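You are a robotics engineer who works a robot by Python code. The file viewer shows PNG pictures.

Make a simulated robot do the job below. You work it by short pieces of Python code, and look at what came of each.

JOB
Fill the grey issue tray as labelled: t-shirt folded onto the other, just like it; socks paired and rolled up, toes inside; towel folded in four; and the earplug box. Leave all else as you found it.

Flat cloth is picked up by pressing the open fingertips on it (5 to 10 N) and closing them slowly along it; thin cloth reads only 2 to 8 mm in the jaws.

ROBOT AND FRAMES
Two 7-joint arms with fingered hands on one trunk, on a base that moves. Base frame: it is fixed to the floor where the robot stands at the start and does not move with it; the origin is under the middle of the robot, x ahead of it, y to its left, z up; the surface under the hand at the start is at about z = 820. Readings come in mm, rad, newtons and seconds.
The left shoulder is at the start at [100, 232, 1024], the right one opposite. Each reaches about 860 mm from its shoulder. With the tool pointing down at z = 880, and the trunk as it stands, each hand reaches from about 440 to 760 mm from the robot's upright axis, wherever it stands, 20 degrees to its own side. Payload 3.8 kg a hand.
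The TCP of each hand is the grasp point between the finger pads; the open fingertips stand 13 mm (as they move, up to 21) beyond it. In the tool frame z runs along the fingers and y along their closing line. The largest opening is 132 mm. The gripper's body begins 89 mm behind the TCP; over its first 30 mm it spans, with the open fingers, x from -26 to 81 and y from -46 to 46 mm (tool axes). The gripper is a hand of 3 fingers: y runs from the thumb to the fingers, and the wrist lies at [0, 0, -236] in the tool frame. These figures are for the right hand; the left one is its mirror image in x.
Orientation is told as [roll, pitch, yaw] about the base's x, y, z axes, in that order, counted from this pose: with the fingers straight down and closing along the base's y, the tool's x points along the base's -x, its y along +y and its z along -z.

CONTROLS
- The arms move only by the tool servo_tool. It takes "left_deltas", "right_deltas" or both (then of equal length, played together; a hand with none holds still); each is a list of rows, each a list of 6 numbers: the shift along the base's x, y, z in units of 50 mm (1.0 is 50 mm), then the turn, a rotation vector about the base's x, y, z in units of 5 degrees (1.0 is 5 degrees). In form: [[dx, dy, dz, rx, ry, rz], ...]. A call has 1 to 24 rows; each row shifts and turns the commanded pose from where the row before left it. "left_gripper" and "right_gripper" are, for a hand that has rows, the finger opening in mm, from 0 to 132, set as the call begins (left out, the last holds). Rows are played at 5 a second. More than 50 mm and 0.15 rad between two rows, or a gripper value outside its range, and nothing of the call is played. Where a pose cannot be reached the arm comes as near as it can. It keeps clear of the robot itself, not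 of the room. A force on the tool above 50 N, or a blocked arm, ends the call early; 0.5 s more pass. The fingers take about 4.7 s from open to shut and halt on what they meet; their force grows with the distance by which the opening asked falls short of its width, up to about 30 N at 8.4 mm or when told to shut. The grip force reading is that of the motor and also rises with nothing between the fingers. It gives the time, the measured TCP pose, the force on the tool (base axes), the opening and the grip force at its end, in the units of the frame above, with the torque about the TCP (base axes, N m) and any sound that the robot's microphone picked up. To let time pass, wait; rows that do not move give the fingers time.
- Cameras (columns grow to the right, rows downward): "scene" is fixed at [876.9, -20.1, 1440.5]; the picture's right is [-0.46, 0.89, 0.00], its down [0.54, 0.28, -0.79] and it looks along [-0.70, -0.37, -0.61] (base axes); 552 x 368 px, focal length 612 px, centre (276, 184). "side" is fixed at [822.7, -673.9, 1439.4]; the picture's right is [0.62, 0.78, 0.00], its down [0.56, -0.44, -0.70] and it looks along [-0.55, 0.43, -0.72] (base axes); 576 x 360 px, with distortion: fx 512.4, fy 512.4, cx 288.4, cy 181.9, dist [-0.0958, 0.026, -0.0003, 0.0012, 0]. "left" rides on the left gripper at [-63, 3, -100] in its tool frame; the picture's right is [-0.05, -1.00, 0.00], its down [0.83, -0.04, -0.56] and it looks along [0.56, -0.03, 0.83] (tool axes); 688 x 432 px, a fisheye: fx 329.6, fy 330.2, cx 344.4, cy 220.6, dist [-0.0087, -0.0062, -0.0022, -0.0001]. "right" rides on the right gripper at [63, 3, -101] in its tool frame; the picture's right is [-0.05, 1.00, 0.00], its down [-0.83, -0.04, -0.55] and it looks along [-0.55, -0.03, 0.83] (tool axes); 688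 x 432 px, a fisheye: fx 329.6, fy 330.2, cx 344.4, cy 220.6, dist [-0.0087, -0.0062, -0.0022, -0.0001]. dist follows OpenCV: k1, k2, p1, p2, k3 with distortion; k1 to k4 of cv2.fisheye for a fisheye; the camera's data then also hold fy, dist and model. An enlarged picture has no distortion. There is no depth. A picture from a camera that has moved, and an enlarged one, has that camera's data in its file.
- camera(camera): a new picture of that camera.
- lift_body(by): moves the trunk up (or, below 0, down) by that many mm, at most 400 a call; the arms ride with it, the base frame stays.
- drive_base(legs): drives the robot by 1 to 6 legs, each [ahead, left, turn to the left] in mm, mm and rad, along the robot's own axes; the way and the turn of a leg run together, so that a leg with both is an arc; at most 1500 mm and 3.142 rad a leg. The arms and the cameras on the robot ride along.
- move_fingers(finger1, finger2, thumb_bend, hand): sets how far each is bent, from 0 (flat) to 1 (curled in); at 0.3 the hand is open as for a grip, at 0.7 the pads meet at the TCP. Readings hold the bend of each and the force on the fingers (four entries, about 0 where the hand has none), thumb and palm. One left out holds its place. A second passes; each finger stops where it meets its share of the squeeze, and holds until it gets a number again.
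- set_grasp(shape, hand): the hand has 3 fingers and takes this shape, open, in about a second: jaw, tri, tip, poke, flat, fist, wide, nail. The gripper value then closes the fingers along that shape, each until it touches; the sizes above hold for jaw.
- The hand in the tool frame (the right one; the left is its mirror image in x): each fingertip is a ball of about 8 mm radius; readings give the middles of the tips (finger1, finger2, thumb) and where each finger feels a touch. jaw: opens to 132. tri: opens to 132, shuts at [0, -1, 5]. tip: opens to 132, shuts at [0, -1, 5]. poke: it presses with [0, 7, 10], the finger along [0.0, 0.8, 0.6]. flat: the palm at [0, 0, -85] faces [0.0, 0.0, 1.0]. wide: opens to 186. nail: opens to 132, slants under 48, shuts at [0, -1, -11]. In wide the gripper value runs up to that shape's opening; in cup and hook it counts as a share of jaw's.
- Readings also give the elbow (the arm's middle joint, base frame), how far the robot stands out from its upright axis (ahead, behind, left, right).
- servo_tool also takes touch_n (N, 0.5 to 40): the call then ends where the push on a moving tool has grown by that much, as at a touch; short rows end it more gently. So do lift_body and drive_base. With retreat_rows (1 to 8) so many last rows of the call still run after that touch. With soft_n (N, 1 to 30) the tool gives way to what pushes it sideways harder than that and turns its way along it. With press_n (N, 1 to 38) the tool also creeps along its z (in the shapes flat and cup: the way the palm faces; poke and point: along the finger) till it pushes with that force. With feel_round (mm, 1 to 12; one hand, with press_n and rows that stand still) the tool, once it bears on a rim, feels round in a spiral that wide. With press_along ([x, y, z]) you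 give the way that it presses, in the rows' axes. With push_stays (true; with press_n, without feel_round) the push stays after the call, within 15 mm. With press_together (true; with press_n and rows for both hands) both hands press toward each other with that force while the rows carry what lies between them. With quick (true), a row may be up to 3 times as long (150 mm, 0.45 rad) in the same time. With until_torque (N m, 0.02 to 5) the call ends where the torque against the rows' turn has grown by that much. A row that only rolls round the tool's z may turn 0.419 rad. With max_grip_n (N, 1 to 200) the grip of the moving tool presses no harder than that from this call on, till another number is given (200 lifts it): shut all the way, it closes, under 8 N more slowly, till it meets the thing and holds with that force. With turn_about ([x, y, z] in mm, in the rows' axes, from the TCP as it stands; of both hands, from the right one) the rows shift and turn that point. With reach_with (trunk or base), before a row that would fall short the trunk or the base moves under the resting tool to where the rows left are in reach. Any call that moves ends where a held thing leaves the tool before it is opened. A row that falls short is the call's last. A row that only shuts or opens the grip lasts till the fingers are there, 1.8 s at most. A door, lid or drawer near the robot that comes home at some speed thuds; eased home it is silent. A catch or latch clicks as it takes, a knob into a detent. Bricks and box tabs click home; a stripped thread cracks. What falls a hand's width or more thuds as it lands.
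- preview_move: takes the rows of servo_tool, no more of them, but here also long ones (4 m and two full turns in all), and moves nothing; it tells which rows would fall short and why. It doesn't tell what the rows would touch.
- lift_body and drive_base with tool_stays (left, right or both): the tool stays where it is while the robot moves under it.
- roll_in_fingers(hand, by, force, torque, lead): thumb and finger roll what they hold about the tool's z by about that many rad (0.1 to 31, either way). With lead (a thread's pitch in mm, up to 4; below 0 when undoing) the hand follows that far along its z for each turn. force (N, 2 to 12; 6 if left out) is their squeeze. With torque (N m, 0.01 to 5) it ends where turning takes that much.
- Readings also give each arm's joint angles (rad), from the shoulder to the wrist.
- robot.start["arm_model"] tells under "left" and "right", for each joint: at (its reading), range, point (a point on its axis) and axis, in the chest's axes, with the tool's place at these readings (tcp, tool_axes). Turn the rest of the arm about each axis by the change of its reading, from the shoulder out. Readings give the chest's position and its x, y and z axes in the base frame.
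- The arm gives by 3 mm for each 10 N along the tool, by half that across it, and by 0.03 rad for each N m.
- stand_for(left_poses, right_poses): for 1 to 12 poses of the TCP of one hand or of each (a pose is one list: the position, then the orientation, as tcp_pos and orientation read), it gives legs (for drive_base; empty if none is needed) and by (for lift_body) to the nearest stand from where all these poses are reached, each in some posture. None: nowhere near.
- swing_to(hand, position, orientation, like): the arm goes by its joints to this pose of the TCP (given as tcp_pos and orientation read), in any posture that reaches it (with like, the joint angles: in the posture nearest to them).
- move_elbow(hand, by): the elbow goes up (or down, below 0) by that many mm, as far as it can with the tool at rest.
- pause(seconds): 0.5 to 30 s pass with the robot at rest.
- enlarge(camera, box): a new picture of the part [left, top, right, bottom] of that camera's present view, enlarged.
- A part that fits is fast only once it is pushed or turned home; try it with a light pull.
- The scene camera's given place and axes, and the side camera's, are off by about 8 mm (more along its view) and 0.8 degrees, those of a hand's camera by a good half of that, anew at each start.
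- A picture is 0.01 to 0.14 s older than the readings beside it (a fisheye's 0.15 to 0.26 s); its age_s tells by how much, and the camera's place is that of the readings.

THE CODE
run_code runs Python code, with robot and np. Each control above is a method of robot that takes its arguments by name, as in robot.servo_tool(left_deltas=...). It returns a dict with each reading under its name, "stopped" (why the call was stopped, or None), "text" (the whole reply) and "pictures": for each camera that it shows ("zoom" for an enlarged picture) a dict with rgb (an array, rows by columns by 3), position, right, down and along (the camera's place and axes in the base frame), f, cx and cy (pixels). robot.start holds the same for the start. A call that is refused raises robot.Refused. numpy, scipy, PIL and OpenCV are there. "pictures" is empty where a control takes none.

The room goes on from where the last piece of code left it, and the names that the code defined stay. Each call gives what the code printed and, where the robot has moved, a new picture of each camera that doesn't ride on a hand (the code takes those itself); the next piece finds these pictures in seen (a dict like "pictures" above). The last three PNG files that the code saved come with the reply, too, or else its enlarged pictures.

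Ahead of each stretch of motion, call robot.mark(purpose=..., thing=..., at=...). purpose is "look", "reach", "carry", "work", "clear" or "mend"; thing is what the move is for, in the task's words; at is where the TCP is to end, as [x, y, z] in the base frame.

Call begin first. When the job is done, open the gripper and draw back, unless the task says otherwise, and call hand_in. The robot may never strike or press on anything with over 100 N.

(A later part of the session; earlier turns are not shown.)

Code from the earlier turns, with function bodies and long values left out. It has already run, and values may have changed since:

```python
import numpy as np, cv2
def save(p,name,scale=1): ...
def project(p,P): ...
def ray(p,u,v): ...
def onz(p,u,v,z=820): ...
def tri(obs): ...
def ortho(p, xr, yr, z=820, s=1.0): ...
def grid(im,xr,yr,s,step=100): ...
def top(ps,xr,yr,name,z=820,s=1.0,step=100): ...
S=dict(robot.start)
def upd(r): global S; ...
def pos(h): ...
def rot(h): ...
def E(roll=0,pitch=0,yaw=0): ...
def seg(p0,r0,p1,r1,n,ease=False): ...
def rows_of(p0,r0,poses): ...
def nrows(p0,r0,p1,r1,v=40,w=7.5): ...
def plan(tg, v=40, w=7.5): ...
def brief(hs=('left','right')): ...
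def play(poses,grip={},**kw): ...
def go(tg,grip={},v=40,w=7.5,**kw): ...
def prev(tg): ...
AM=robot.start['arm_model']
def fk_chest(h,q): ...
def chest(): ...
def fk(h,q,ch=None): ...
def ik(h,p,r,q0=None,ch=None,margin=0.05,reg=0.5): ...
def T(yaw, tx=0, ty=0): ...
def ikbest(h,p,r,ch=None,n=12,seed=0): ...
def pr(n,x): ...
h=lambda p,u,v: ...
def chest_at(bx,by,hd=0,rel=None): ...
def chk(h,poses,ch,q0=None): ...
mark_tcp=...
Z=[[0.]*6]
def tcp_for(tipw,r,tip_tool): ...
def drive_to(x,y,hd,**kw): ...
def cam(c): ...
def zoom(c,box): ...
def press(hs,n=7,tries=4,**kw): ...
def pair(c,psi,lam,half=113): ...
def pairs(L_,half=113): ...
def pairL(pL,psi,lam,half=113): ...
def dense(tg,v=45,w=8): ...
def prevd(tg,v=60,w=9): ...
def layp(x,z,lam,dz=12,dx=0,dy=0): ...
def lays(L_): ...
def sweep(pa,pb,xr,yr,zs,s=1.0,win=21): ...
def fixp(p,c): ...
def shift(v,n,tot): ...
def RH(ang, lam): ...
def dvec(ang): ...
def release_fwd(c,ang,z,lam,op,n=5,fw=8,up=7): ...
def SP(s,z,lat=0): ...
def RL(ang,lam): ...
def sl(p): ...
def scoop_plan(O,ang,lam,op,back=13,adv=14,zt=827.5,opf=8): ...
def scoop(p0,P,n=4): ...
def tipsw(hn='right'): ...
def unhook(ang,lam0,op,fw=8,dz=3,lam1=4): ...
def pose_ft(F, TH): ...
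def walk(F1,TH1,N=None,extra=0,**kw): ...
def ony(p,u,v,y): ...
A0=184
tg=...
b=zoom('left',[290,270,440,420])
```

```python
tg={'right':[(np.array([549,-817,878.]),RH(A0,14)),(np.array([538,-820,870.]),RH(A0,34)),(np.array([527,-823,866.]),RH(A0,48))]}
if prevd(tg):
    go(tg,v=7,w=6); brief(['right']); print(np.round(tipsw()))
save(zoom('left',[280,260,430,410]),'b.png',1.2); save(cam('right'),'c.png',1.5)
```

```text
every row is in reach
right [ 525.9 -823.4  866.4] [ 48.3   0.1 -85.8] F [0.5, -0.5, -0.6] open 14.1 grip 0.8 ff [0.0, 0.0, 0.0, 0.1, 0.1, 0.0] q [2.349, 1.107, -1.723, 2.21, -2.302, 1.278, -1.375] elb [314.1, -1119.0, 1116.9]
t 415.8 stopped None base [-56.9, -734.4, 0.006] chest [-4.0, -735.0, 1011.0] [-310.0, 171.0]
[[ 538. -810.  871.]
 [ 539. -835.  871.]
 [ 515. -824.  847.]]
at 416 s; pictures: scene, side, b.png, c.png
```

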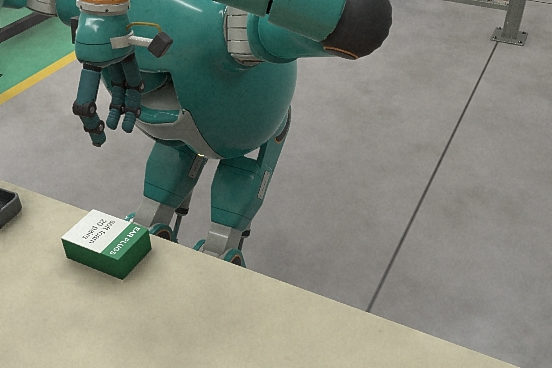

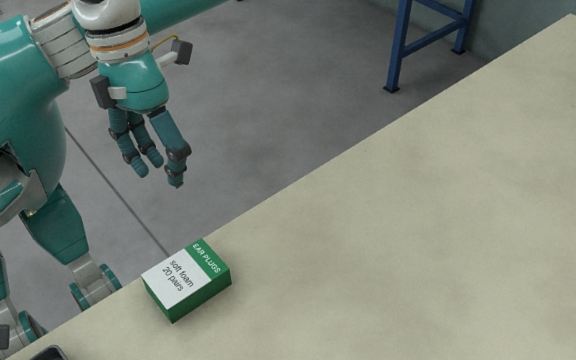

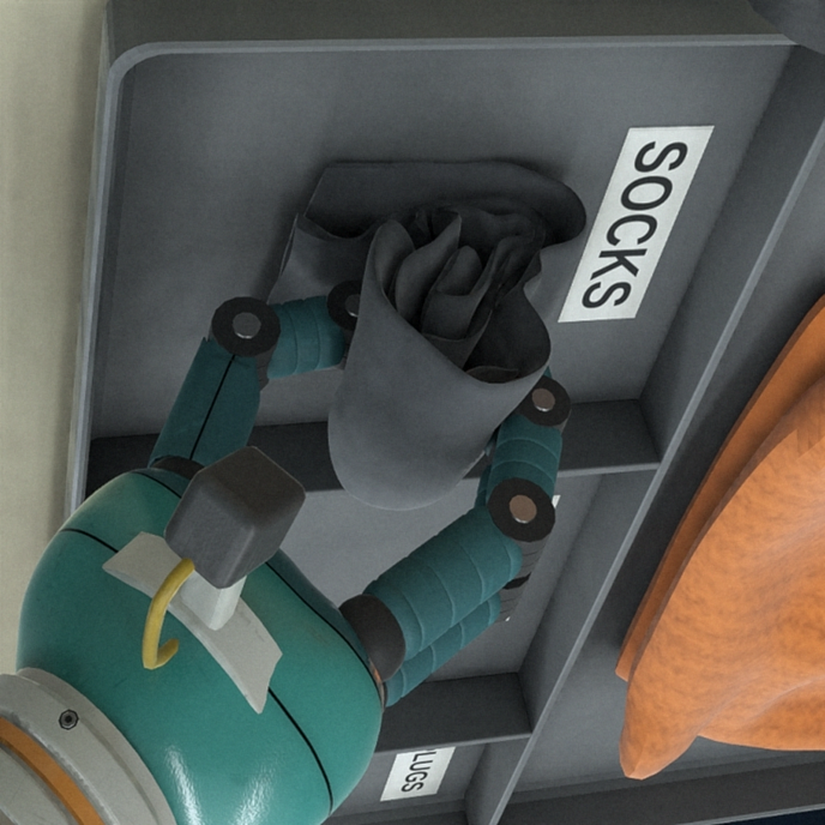

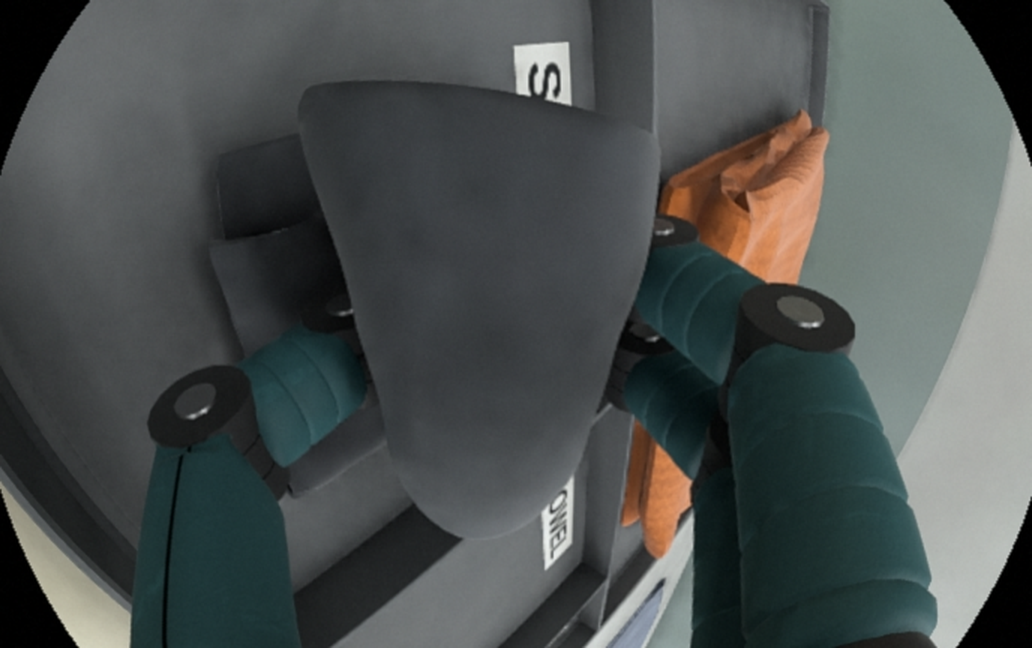

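```python
robot.mark(purpose='clear',thing='sock roll',at=[490,-826,866])
W=tipsw(); F0=(W[0]+W[1])/2; n=dvec(A0); o0=S['right_opening']; P=[]
lams=[41,34,27,21,16,12,9,7,5,4]
for i,lam in enumerate(lams,1):
    t=i/len(lams); o=min(68,o0+5.5*i); r=RH(A0,lam); F=F0+n*16*t; F[2]=871+(866-871)*t
    P.append((tcp_for(F,r,[0,8+o/2,5]),r))
print([np.round(p[0]) for p in P])
play({'right':P+[P[-1]]},grip={'right':68}); brief(['right']); print(np.round(tipsw()))
a=cam('right'); save(zoom('left',[280,260,430,410]),'b.png',1.2); save(a,'c.png',1.5); mark_tcp(a,'right',(400,620),(-930,-710),'a.png',s=4,z=846)
```

```text
[array([ 520., -824.,  863.]), array([ 516., -824.,  863.]), array([ 511., -824.,  863.]), array([ 506., -825.,  864.]), array([ 502., -825.,  865.]), array([ 497., -825.,  866.]), array([ 493., -826.,  867.]), array([ 489., -826.,  867.]), array([ 484., -826.,  868.]), array([ 481., -827.,  868.])]
right [ 481.4 -826.1  868.5] [  3.7  -0.2 -86. ] F [0.4, -0.3, -0.4] open 68.1 grip 0.1 ff [0.0, 0.0, 0.0, 0.0, 0.0, 0.0] q [2.393, 1.014, -1.609, 1.709, -1.293, 1.426, -2.033] elb [325.0, -1088.0, 1129.9]
t 418.2 stopped None base [-56.9, -734.4, 0.006] chest [-4.0, -734.9, 1011.1] [-310.0, 171.0]
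[[ 523. -812.  867.]
 [ 525. -835.  866.]
 [ 439. -829.  862.]]
at 419 s; pictures: scene, side, b.png, c.png, a.png
```

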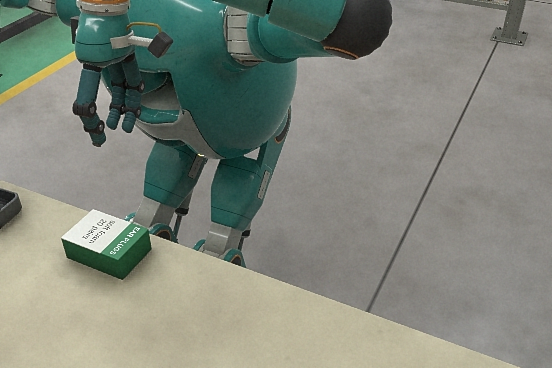

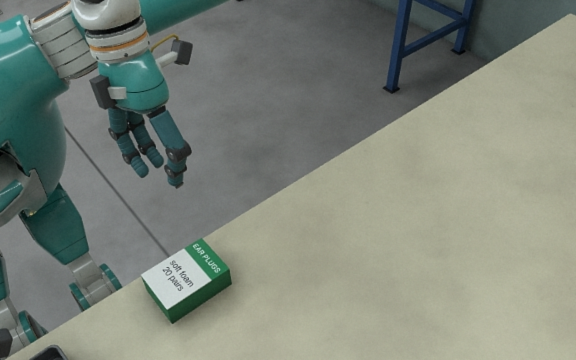

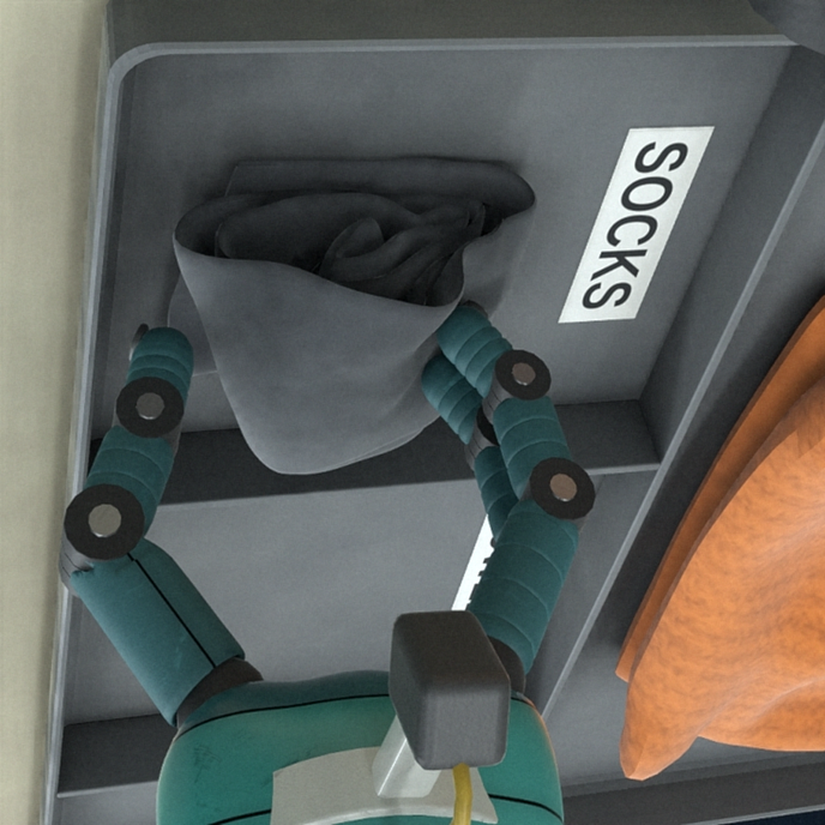

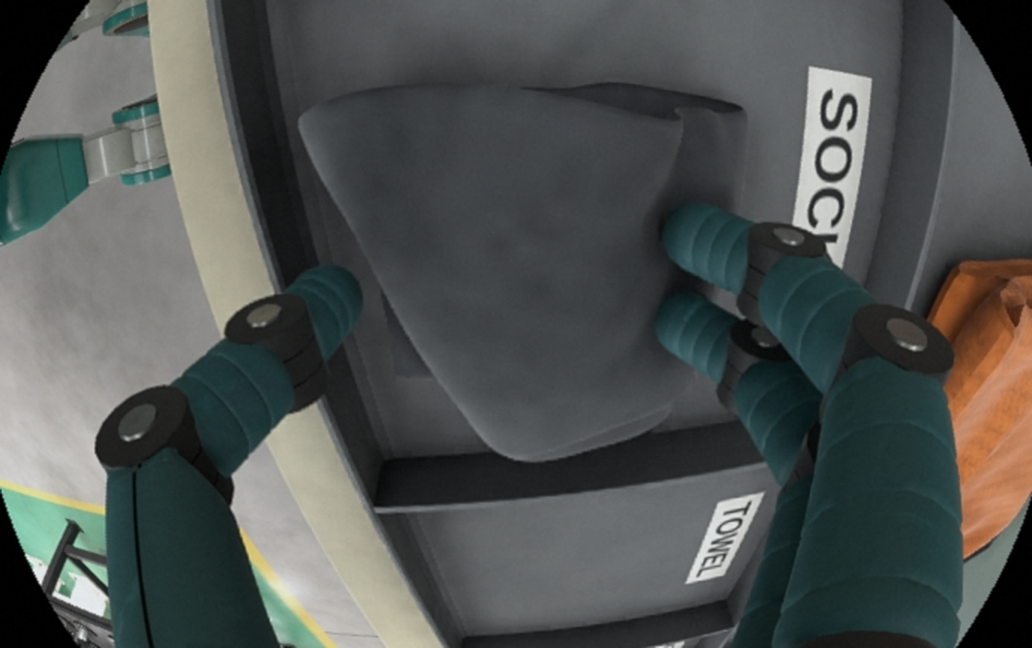

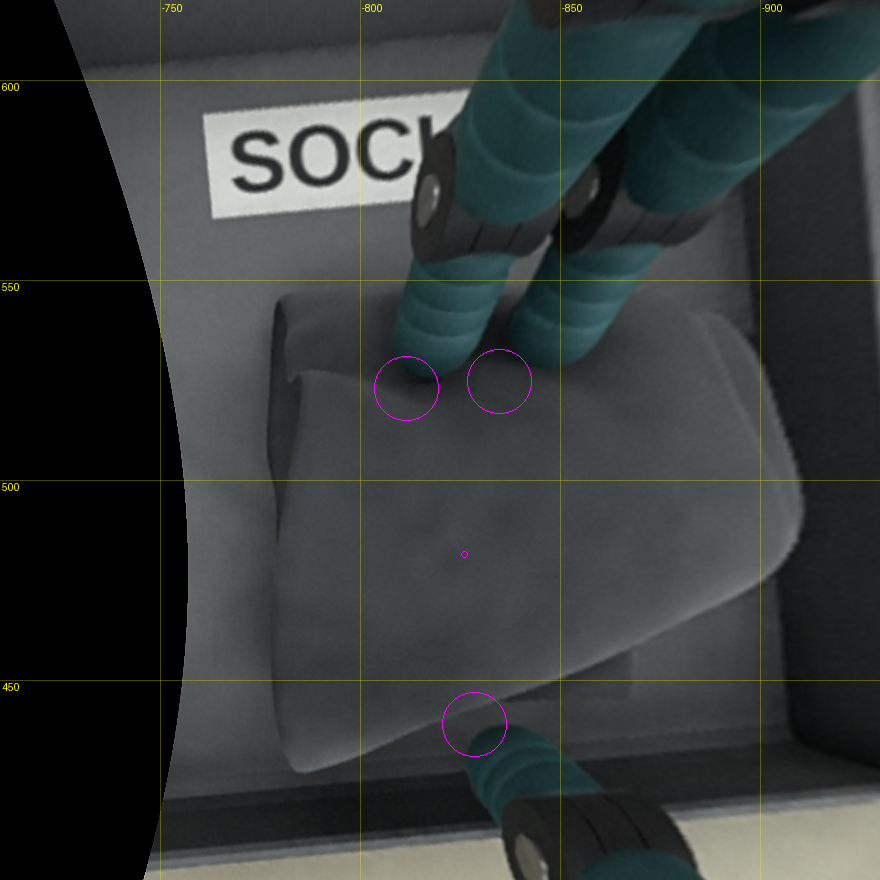

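```python
p=pos('right').copy()
go({'right':[(p+[0,0,30],None),(np.array([490,-840,975.]),RH(A0-8,0))]},v=[8,22],w=5,grip={'right':80}); brief(['right'])
a=cam('right'); b=zoom('left',[290,270,420,390]); save(b,'b.png',1.2); save(a,'c.png',1.5); mark_tcp(a,'right',(400,620),(-930,-710),'a.png',s=4,z=850)
```

```text
right [ 489.5 -840.6  974.9] [  0.    0.2 -93.8] F [0.2, -0.6, -0.5] open 78.1 grip 0.1 ff [0.0, 0.1, 0.0, 0.1, 0.1, 0.1] q [2.531, 1.005, -1.552, 1.475, -1.122, 1.67, -2.058] elb [312.1, -1077.9, 1168.1]
t 420.7 stopped None base [-57.0, -734.4, 0.006] chest [-4.1, -735.0, 1011.5] [-310.0, 171.0]
at 421 s; pictures: scene, side, b.png, c.png, a.png
```

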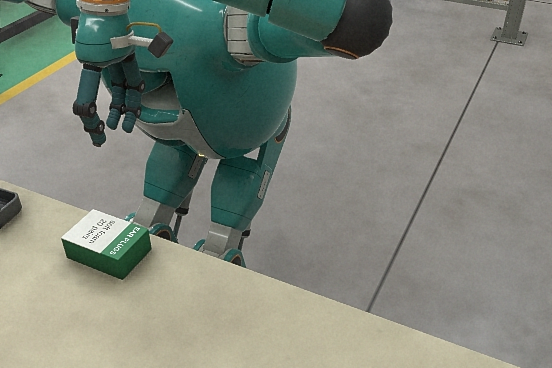

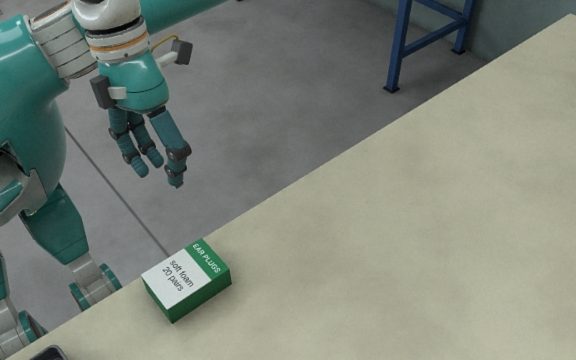

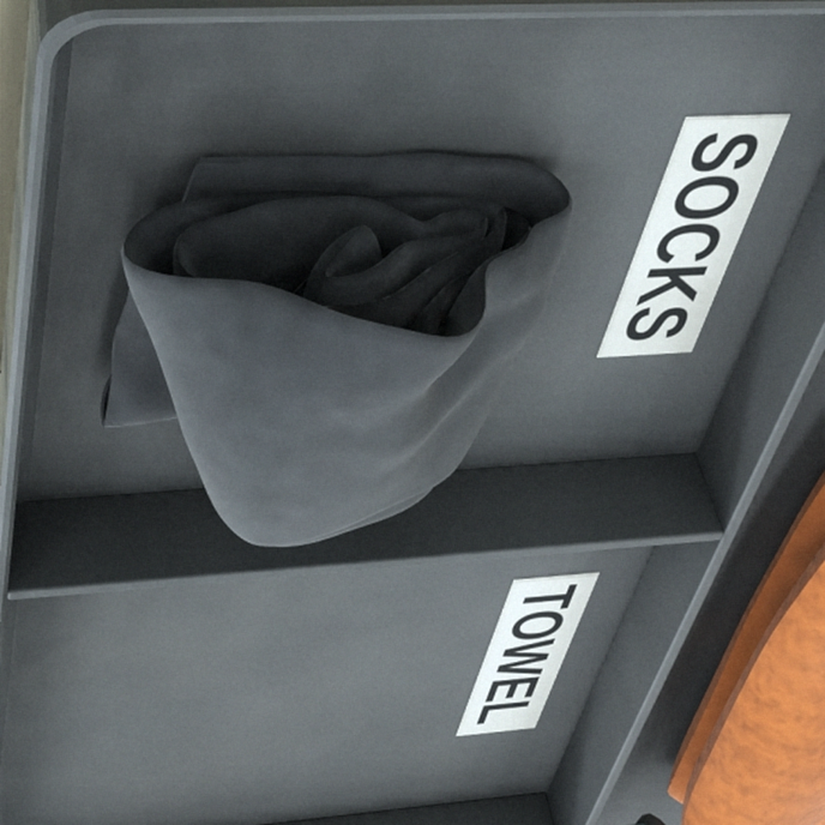

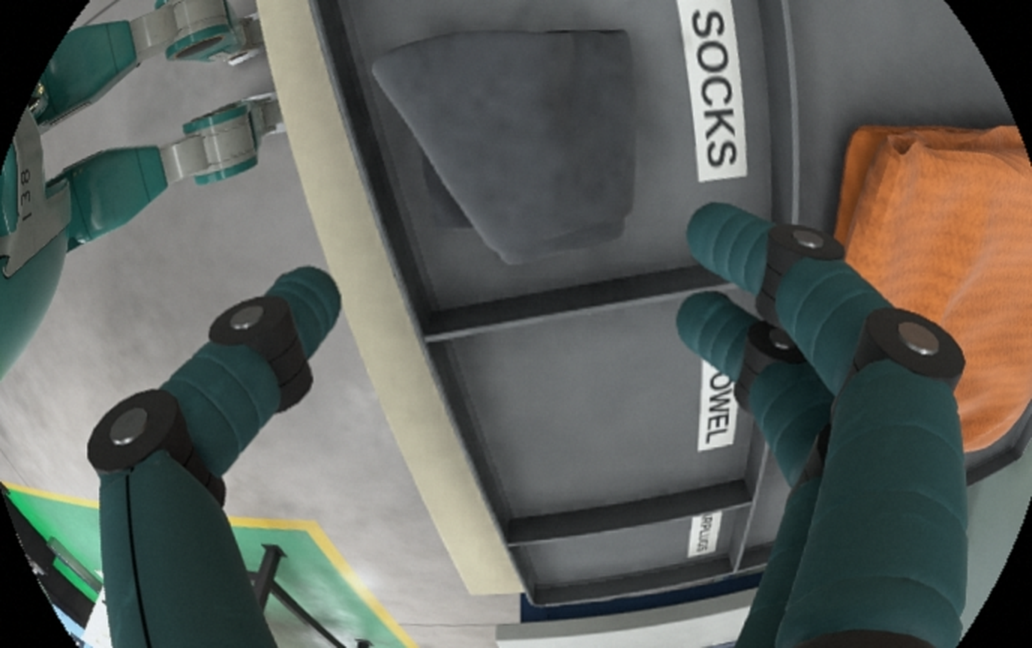

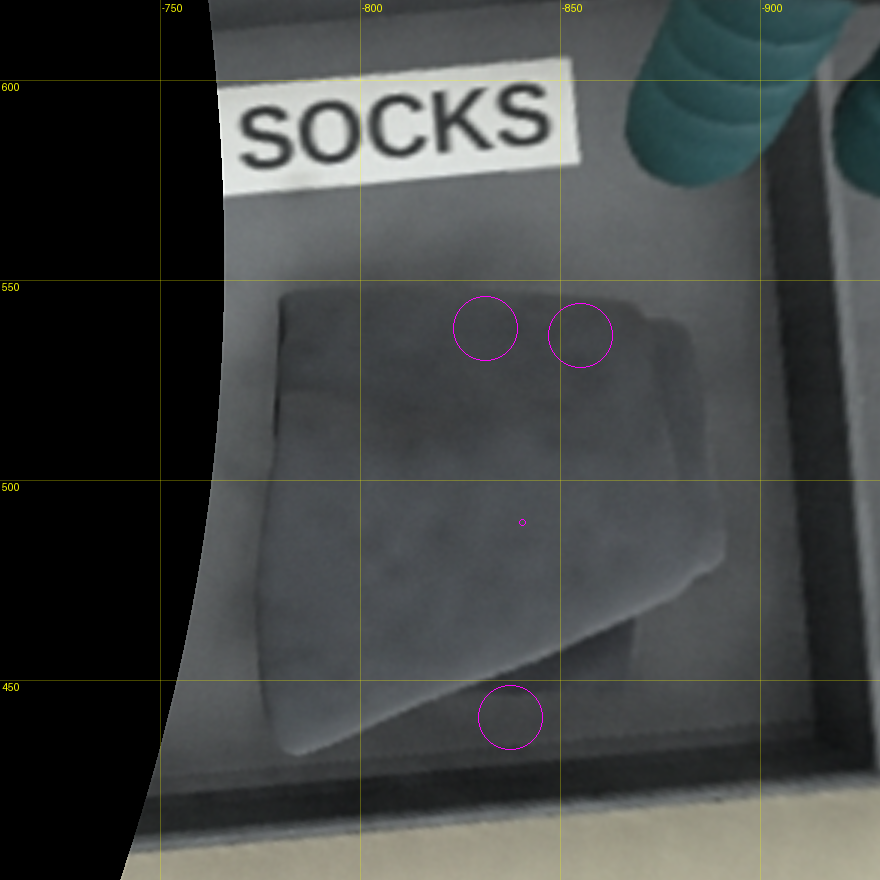

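```python
for xx in (860,881):
    r=robot.stand_for(left_poses=[[xx,486,833,0,0,np.pi/2]],right_poses=[[xx,250,835,0,0,np.pi/2]]); print(xx,r['text'][:300])
```

```text
860 legs: [[300.0, 1050.0, 0.0]]
by: 100.0
881 legs: None
by: None
at 421 s; pictures: scene, side
```

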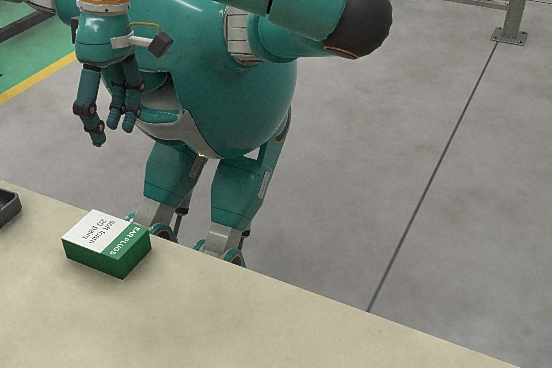

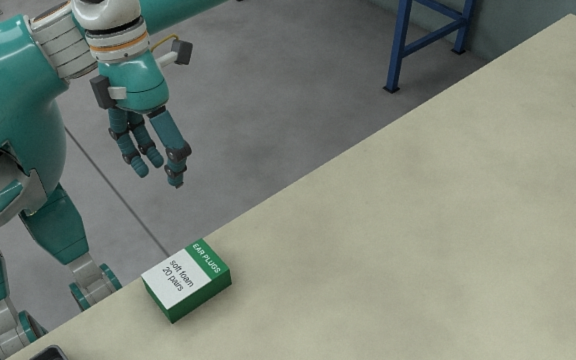

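```python
for bx in (165,175):
  ch=chest_at(bx,368)
  for tx,ty in ((0,0),(4,0),(4,10),(7,10)):
    print('bx',bx,'lean',tx,ty)
    chk('left',[((881,486,833),T(90,tx,-ty))],ch,q0=[2.2,0.8,-1.4,0.9,-1.2,1.6,1.0])
    chk('right',[((881,250,835),T(90,tx,ty))],ch,q0=[2.2,0.8,-1.5,0.9,-1.2,1.6,0.5])
print(AM['right']['range'])
print(S['stands out'] if 'stands out' in S else '')
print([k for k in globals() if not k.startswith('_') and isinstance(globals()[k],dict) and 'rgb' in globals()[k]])
```

```text
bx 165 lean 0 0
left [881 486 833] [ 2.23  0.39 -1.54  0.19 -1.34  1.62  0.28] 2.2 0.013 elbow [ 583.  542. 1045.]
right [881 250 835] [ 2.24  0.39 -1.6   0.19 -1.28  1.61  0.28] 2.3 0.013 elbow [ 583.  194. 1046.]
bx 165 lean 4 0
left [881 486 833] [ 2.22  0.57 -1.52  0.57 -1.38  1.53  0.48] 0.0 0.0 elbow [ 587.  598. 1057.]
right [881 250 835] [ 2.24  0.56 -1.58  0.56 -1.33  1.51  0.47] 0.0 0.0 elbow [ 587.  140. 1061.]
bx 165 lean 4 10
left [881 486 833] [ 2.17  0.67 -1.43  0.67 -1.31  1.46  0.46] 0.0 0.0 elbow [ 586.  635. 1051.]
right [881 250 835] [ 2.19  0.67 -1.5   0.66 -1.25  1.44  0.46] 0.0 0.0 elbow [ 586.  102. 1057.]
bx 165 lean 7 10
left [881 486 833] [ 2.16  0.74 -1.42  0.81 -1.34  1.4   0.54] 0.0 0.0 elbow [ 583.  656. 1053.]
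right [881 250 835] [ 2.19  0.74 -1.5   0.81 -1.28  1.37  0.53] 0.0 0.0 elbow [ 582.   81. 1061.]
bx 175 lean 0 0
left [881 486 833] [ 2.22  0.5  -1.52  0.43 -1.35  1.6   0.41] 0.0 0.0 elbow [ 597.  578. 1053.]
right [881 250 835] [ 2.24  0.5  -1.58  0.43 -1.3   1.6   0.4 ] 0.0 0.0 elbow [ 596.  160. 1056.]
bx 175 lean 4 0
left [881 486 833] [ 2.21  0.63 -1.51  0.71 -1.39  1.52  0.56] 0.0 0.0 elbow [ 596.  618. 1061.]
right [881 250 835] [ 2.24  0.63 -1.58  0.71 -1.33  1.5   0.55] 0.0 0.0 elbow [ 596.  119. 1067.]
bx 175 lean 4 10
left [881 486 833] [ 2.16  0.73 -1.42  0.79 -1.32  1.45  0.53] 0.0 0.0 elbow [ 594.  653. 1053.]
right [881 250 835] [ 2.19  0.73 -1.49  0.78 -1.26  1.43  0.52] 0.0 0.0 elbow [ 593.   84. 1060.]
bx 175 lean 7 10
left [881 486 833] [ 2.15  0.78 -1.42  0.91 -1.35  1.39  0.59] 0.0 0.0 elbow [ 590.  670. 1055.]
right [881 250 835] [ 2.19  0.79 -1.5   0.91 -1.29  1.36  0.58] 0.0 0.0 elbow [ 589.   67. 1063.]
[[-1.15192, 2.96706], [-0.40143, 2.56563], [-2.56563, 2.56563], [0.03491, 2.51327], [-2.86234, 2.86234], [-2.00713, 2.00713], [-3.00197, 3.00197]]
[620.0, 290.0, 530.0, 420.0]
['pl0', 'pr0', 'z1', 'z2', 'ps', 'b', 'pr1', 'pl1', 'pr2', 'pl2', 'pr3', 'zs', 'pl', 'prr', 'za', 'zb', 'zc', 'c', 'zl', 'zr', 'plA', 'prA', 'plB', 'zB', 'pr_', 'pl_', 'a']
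at 421 s; pictures: none, as the robot has not moved
```

```python
robot.mark(purpose='reach',thing='towel',at=[780,368,835])
drive_to(125,368,0); brief()
tg={'left':[(np.array([690,520,965.]),T(95,5,0)),(np.array([775,474,905.]),T(90))],
    'right':[(np.array([730,262,950.]),T(165,3,0)),(np.array([775,262,905.]),T(90))]}
print(prevd(tg))
a=cam('right'); b=cam('left'); top([b,a],(560,1100),(150,600),'a.png',z=822,s=1.6,step=50)
```

```text
left [ 576.   570.6 1016.7] [-10.1   1.5  99.6] F [0.1, 0.3, -0.1] open 35.2 grip 0.2 ff [0.0, 0.0, 0.0, 0.1, 0.0, 0.1] q [2.485, 1.442, -1.253, 2.005, -1.169, 1.778, 1.34] elb [410.9, 826.1, 1154.0]
right [670.1 253.9 974.4] [  0.1   0.2 -94.3] F [0.2, -0.8, -0.2] open 78.1 grip 0.1 ff [0.0, 0.0, 0.1, 0.1, 0.0, 0.0] q [2.531, 1.004, -1.552, 1.475, -1.124, 1.669, -2.058] elb [489.8, 18.1, 1168.1]
t 430.7 stopped None base [124.4, 362.0, -0.004] chest [178.0, 363.8, 1011.6] [-311.0, 171.0]
every row is in reach
True
at 431 s; pictures: scene, side, a.png
```

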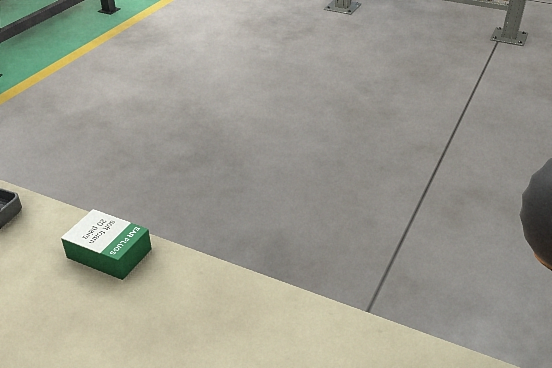

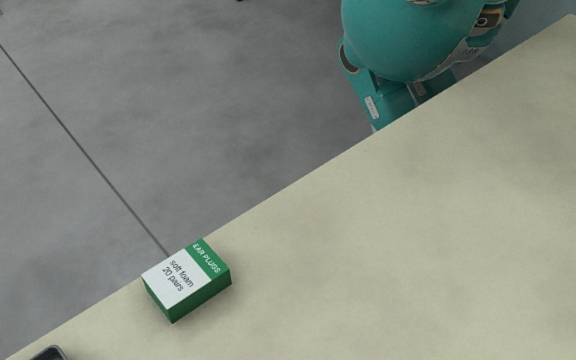

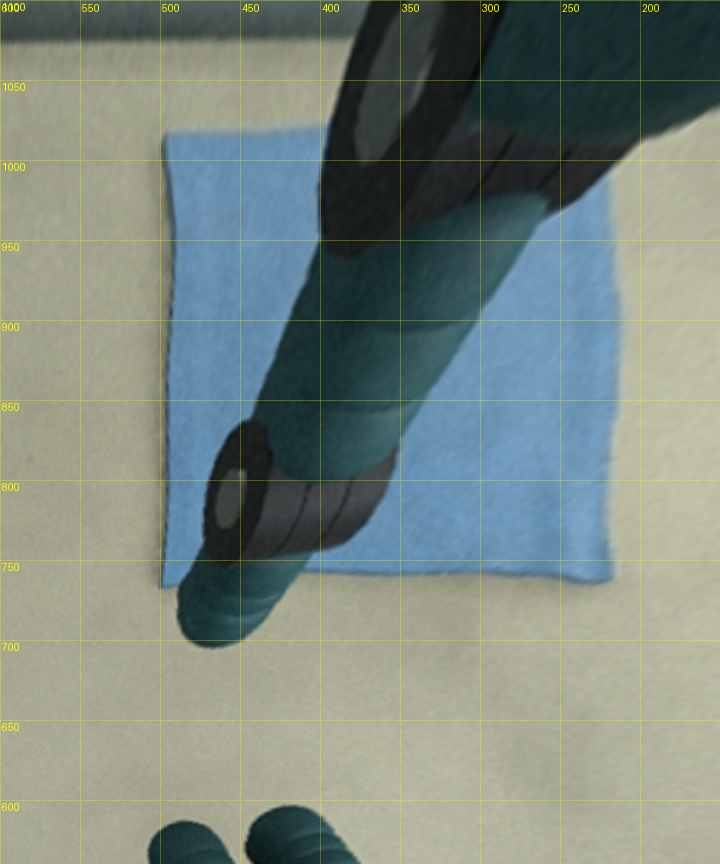

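```python
tg={'left':[(np.array([700,512,955.]),T(95,5,0)),(np.array([778,470,893.]),T(90))],
    'right':[(np.array([730,256,935.]),T(170,3,0)),(np.array([778,256,895.]),T(90))]}
go(tg,v=30,w=8.3,grip={'left':30,'right':30},max_grip_n=200); brief()
a=cam('right'); b=cam('left')
mark_tcp(b,'left',(690,1060),(180,550),'a.png',s=2.2,z=823); mark_tcp(a,'right',(690,1060),(180,550),'b.png',s=2.2,z=823); save(a,'c.png',1.3)
```

```text
left [776.9 470.4 892.9] [ 0.1 -0.1 89.9] F [0.2, 0.4, 0.0] open 30.1 grip 0.1 ff [0.1, 0.1, 0.1, 0.0, 0.1, 0.0] q [2.274, 0.744, -1.408, 0.96, -1.379, 1.686, 0.724] elb [537.0, 644.0, 1091.0]
right [778.4 256.7 894.7] [ 0.4  0.  89.8] F [0.1, -0.6, -0.2] open 30.6 grip 0.0 ff [0.0, 0.1, 0.2, 0.0, 0.0, 0.0] q [2.496, 0.71, -1.936, 0.935, -0.955, 1.48, 0.625] elb [523.0, 103.0, 1142.9]
t 435.6 stopped None base [124.4, 362.1, -0.004] chest [177.8, 364.0, 1011.9] [-311.0, 171.0]
at 436 s; pictures: scene, side, a.png, b.png, c.png
```

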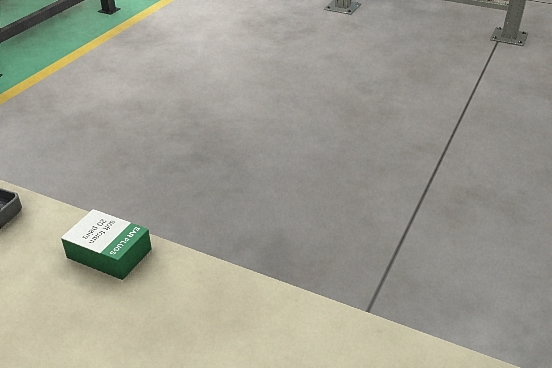

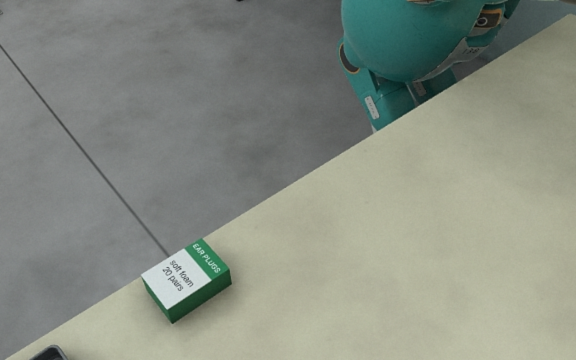

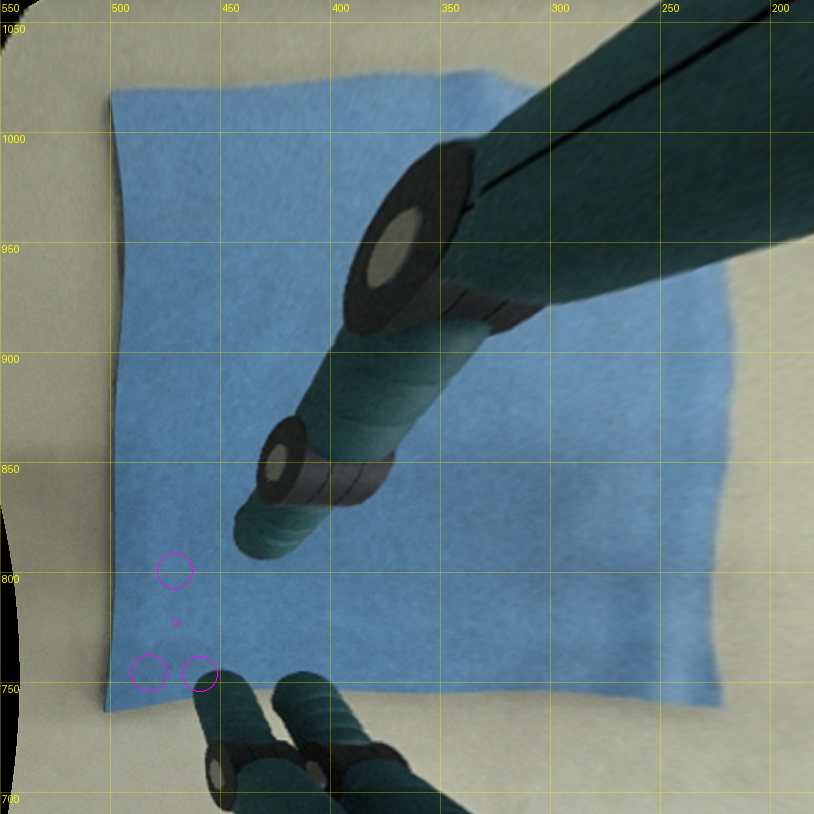

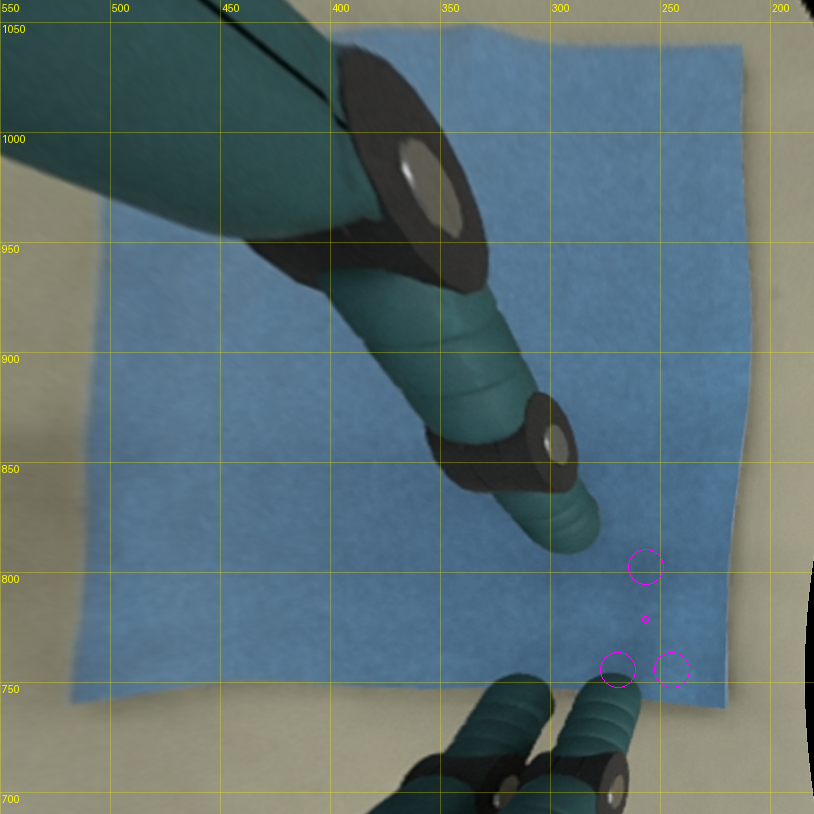

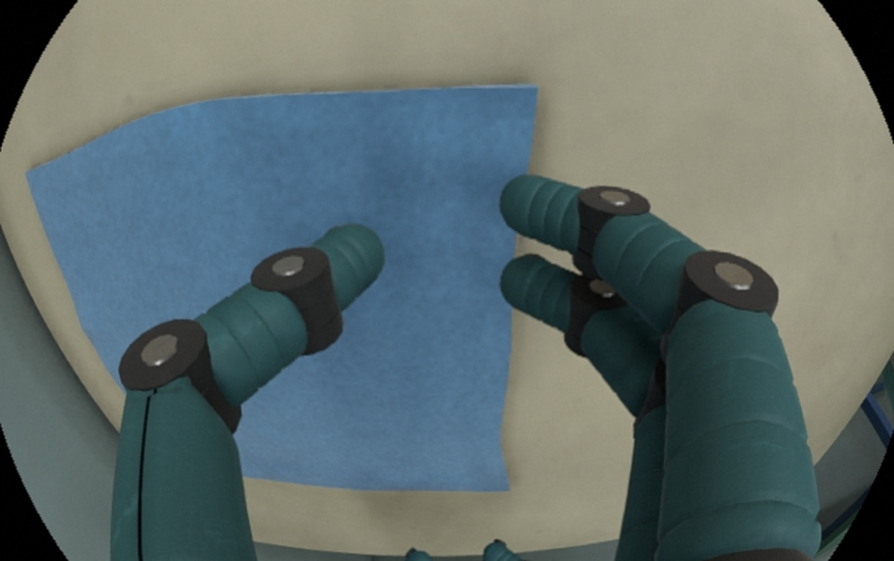

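```python
go({'left':[(np.array([784,472,842.]),T(90))],'right':[(np.array([784,254,845.]),T(90))]},v=17)
press(['left','right'],n=4,press_along=[0,0,-1]); brief()
robot.mark(purpose='work',thing='draw the towel within reach',at=[699,363,836])
upd(robot.servo_tool(left_deltas=shift([-85,0],7,7),right_deltas=shift([-85,0],7,7),press_n=4,press_along=[0,0,-1])); brief()
robot.mark(purpose='reach',thing='middles of the towel side edges',at=[795,363,880])
pl_,pr_=pos('left').copy(),pos('right').copy()
go({'left':[(pl_+[3,0,24],T(90)),(np.array([795,476,885.]),T(90))],'right':[(pr_+[3,0,24],T(90)),(np.array([795,240,887.]),T(90))]},v=[12,25]); brief()
a=cam('right'); b=cam('left')
mark_tcp(b,'left',(610,980),(180,550),'a.png',s=2.2,z=824); mark_tcp(a,'right',(610,980),(180,550),'b.png',s=2.2,z=827); save(a,'c.png',1.3)
```

```text
left [784.2 471.8 832. ] [ 0.   0.3 90.2] F [-0.5, -0.1, 3.7] open 30.2 grip 0.1 ff [0.0, 0.1, 0.0, 0.0, 0.0, 0.0] q [2.178, 0.731, -1.424, 0.977, -1.415, 1.583, 0.726] elb [542.1, 647.9, 1059.0]
right [783.6 253.7 837. ] [-0.3 -0.3 89.9] F [0.8, -0.9, 3.8] open 28.8 grip 0.0 ff [0.0, 0.0, 0.1, 0.0, 0.0, 0.1] q [2.41, 0.714, -1.943, 0.984, -0.998, 1.365, 0.642] elb [531.9, 96.0, 1116.2]
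t 439.3 stopped None base [124.4, 362.1, -0.004] chest [176.9, 364.0, 1012.0] [-311.0, 171.0]
left [700.8 471.6 832.1] [-0.4  0.3 90.2] F [1.1, 0.7, 4.8] open 29.8 grip 0.1 ff [0.1, 0.0, 0.0, 0.1, 0.1, 0.1] q [2.157, 0.946, -1.401, 1.506, -1.412, 1.546, 1.04] elb [523.0, 714.0, 1069.2]
right [699.8 254.1 837.2] [-0.4 -0.3 90. ] F [1.1, 0.1, 4.2] open 28.7 grip 0.0 ff [0.0, 0.1, 0.1, 0.0, 0.0, 0.0] q [2.525, 0.915, -1.972, 1.508, -1.068, 1.234, 0.923] elb [504.9, 40.1, 1155.9]
t 441.2 stopped None base [124.4, 362.1, -0.004] chest [177.1, 364.1, 1012.0] [-311.0, 171.0]
left [794.2 476.  882.9] [ 0.3 -0.1 90.1] F [0.1, 0.2, 0.2] open 31.8 grip 0.1 ff [0.0, 0.0, 0.0, 0.0, 0.0, 0.0] q [2.255, 0.689, -1.396, 0.827, -1.412, 1.689, 0.644] elb [541.0, 628.8, 1081.1]
right [794.2 240.  885. ] [ 0.2  0.3 90. ] F [0.3, -0.5, 0.1] open 29.1 grip 0.0 ff [0.0, 0.1, 0.0, 0.1, 0.0, 0.1] q [2.44, 0.7, -1.894, 0.843, -1.004, 1.506, 0.56] elb [528.9, 104.0, 1126.0]
t 443.1 stopped None base [124.4, 362.1, -0.004] chest [177.4, 364.0, 1011.9] [-311.0, 171.0]
at 443 s; pictures: scene, side, a.png, b.png, c.png
```

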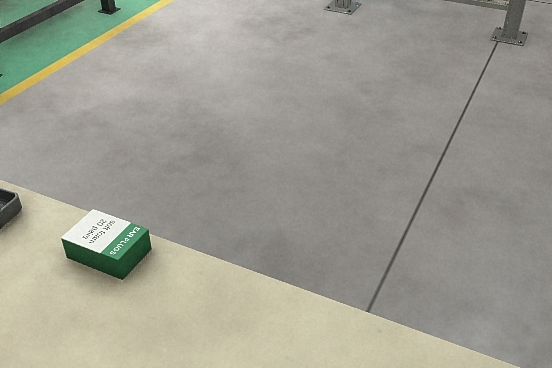

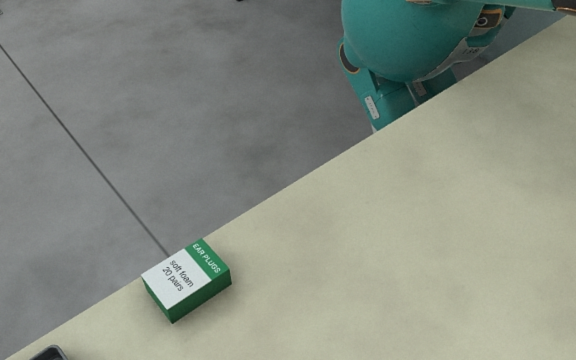

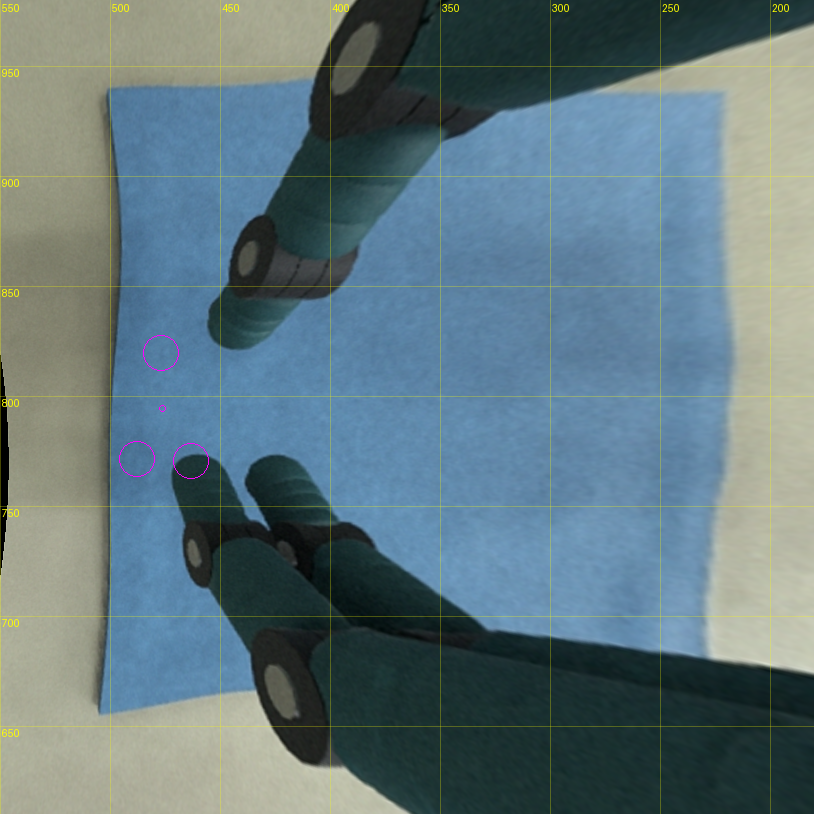

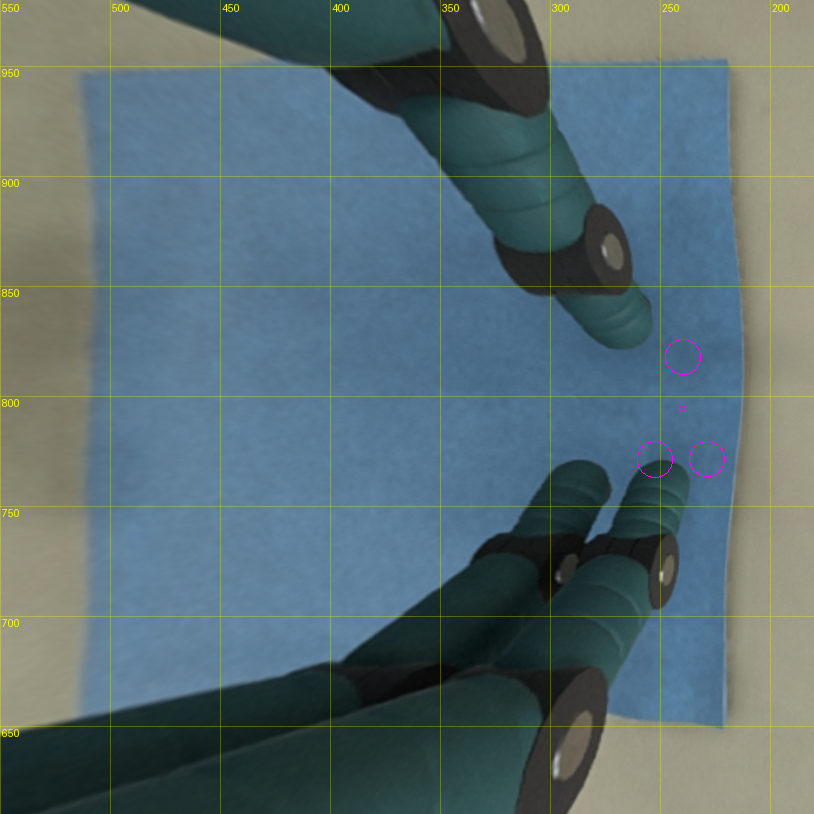

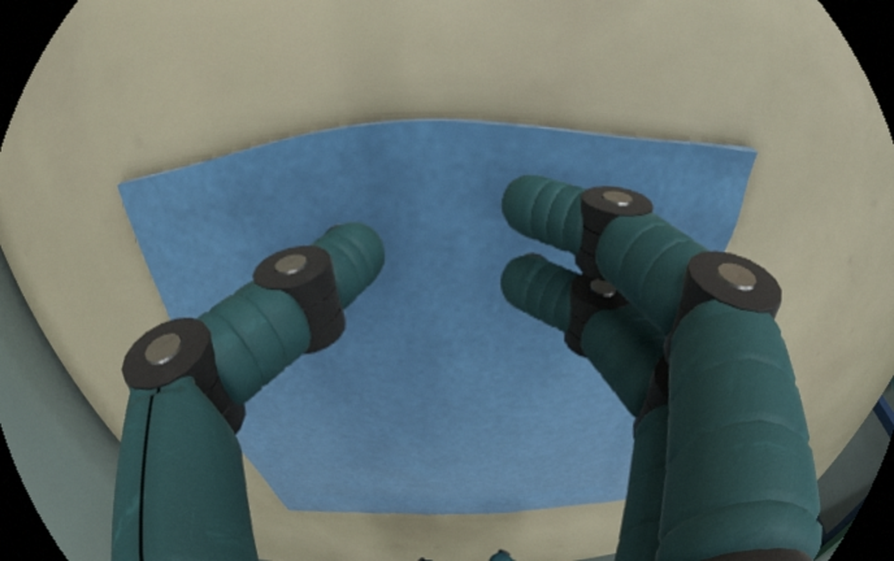

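```python
go({'left':[(np.array([798,477,841.]),T(90))],'right':[(np.array([799.5,238,845.]),T(90))]},v=15)
press(['left','right'],n=7,press_along=[0,0,-1]); brief()
upd(robot.servo_tool(left_deltas=Z*8,right_deltas=Z*8,left_gripper=0,right_gripper=0,press_n=7,press_along=[0,0,-1])); brief()
a=cam('right'); b=cam('left'); save(b,'b.png',1.3); save(a,'c.png',1.3)
```

```text
left [797.6 476.9 831.6] [-0.1  0.3 90.1] F [0.1, 0.6, 4.4] open 31.5 grip 6.9 ff [0.0, 0.0, 0.0, 0.0, 0.0, 0.1] q [2.171, 0.691, -1.405, 0.871, -1.438, 1.597, 0.658] elb [544.9, 636.1, 1055.1]
right [799.6 237.9 836.3] [-0.2 -0.3 89.9] F [-0.4, -0.8, 5.5] open 29.9 grip 0.0 ff [0.0, 0.0, 0.1, 0.0, 0.0, 0.0] q [2.363, 0.7, -1.894, 0.871, -1.03, 1.412, 0.569] elb [536.1, 99.0, 1103.1]
t 445.5 stopped None base [124.4, 362.1, -0.004] chest [176.6, 364.0, 1012.0] [-311.0, 171.0]
left [797.3 476.7 828.4] [-0.1  0.3 90.1] F [-0.7, -0.2, 6.9] open 15.2 grip 30.0 ff [0.0, 0.0, 0.0, 0.1, 0.1, 0.0] q [2.166, 0.691, -1.407, 0.873, -1.44, 1.592, 0.658] elb [545.0, 636.1, 1053.2]
right [799.3 238.1 836.3] [-0.4 -0.4 89.9] F [-0.4, 0.2, 7.0] open 0.0 grip 30.6 ff [0.1, 0.0, 0.0, 0.0, 0.1, 0.1] q [2.365, 0.703, -1.894, 0.878, -1.031, 1.407, 0.572] elb [535.8, 97.0, 1102.8]
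t 449.1 stopped None base [124.4, 362.1, -0.004] chest [176.2, 364.1, 1012.0] [-311.0, 171.0]
at 449 s; pictures: scene, side, b.png, c.png
```

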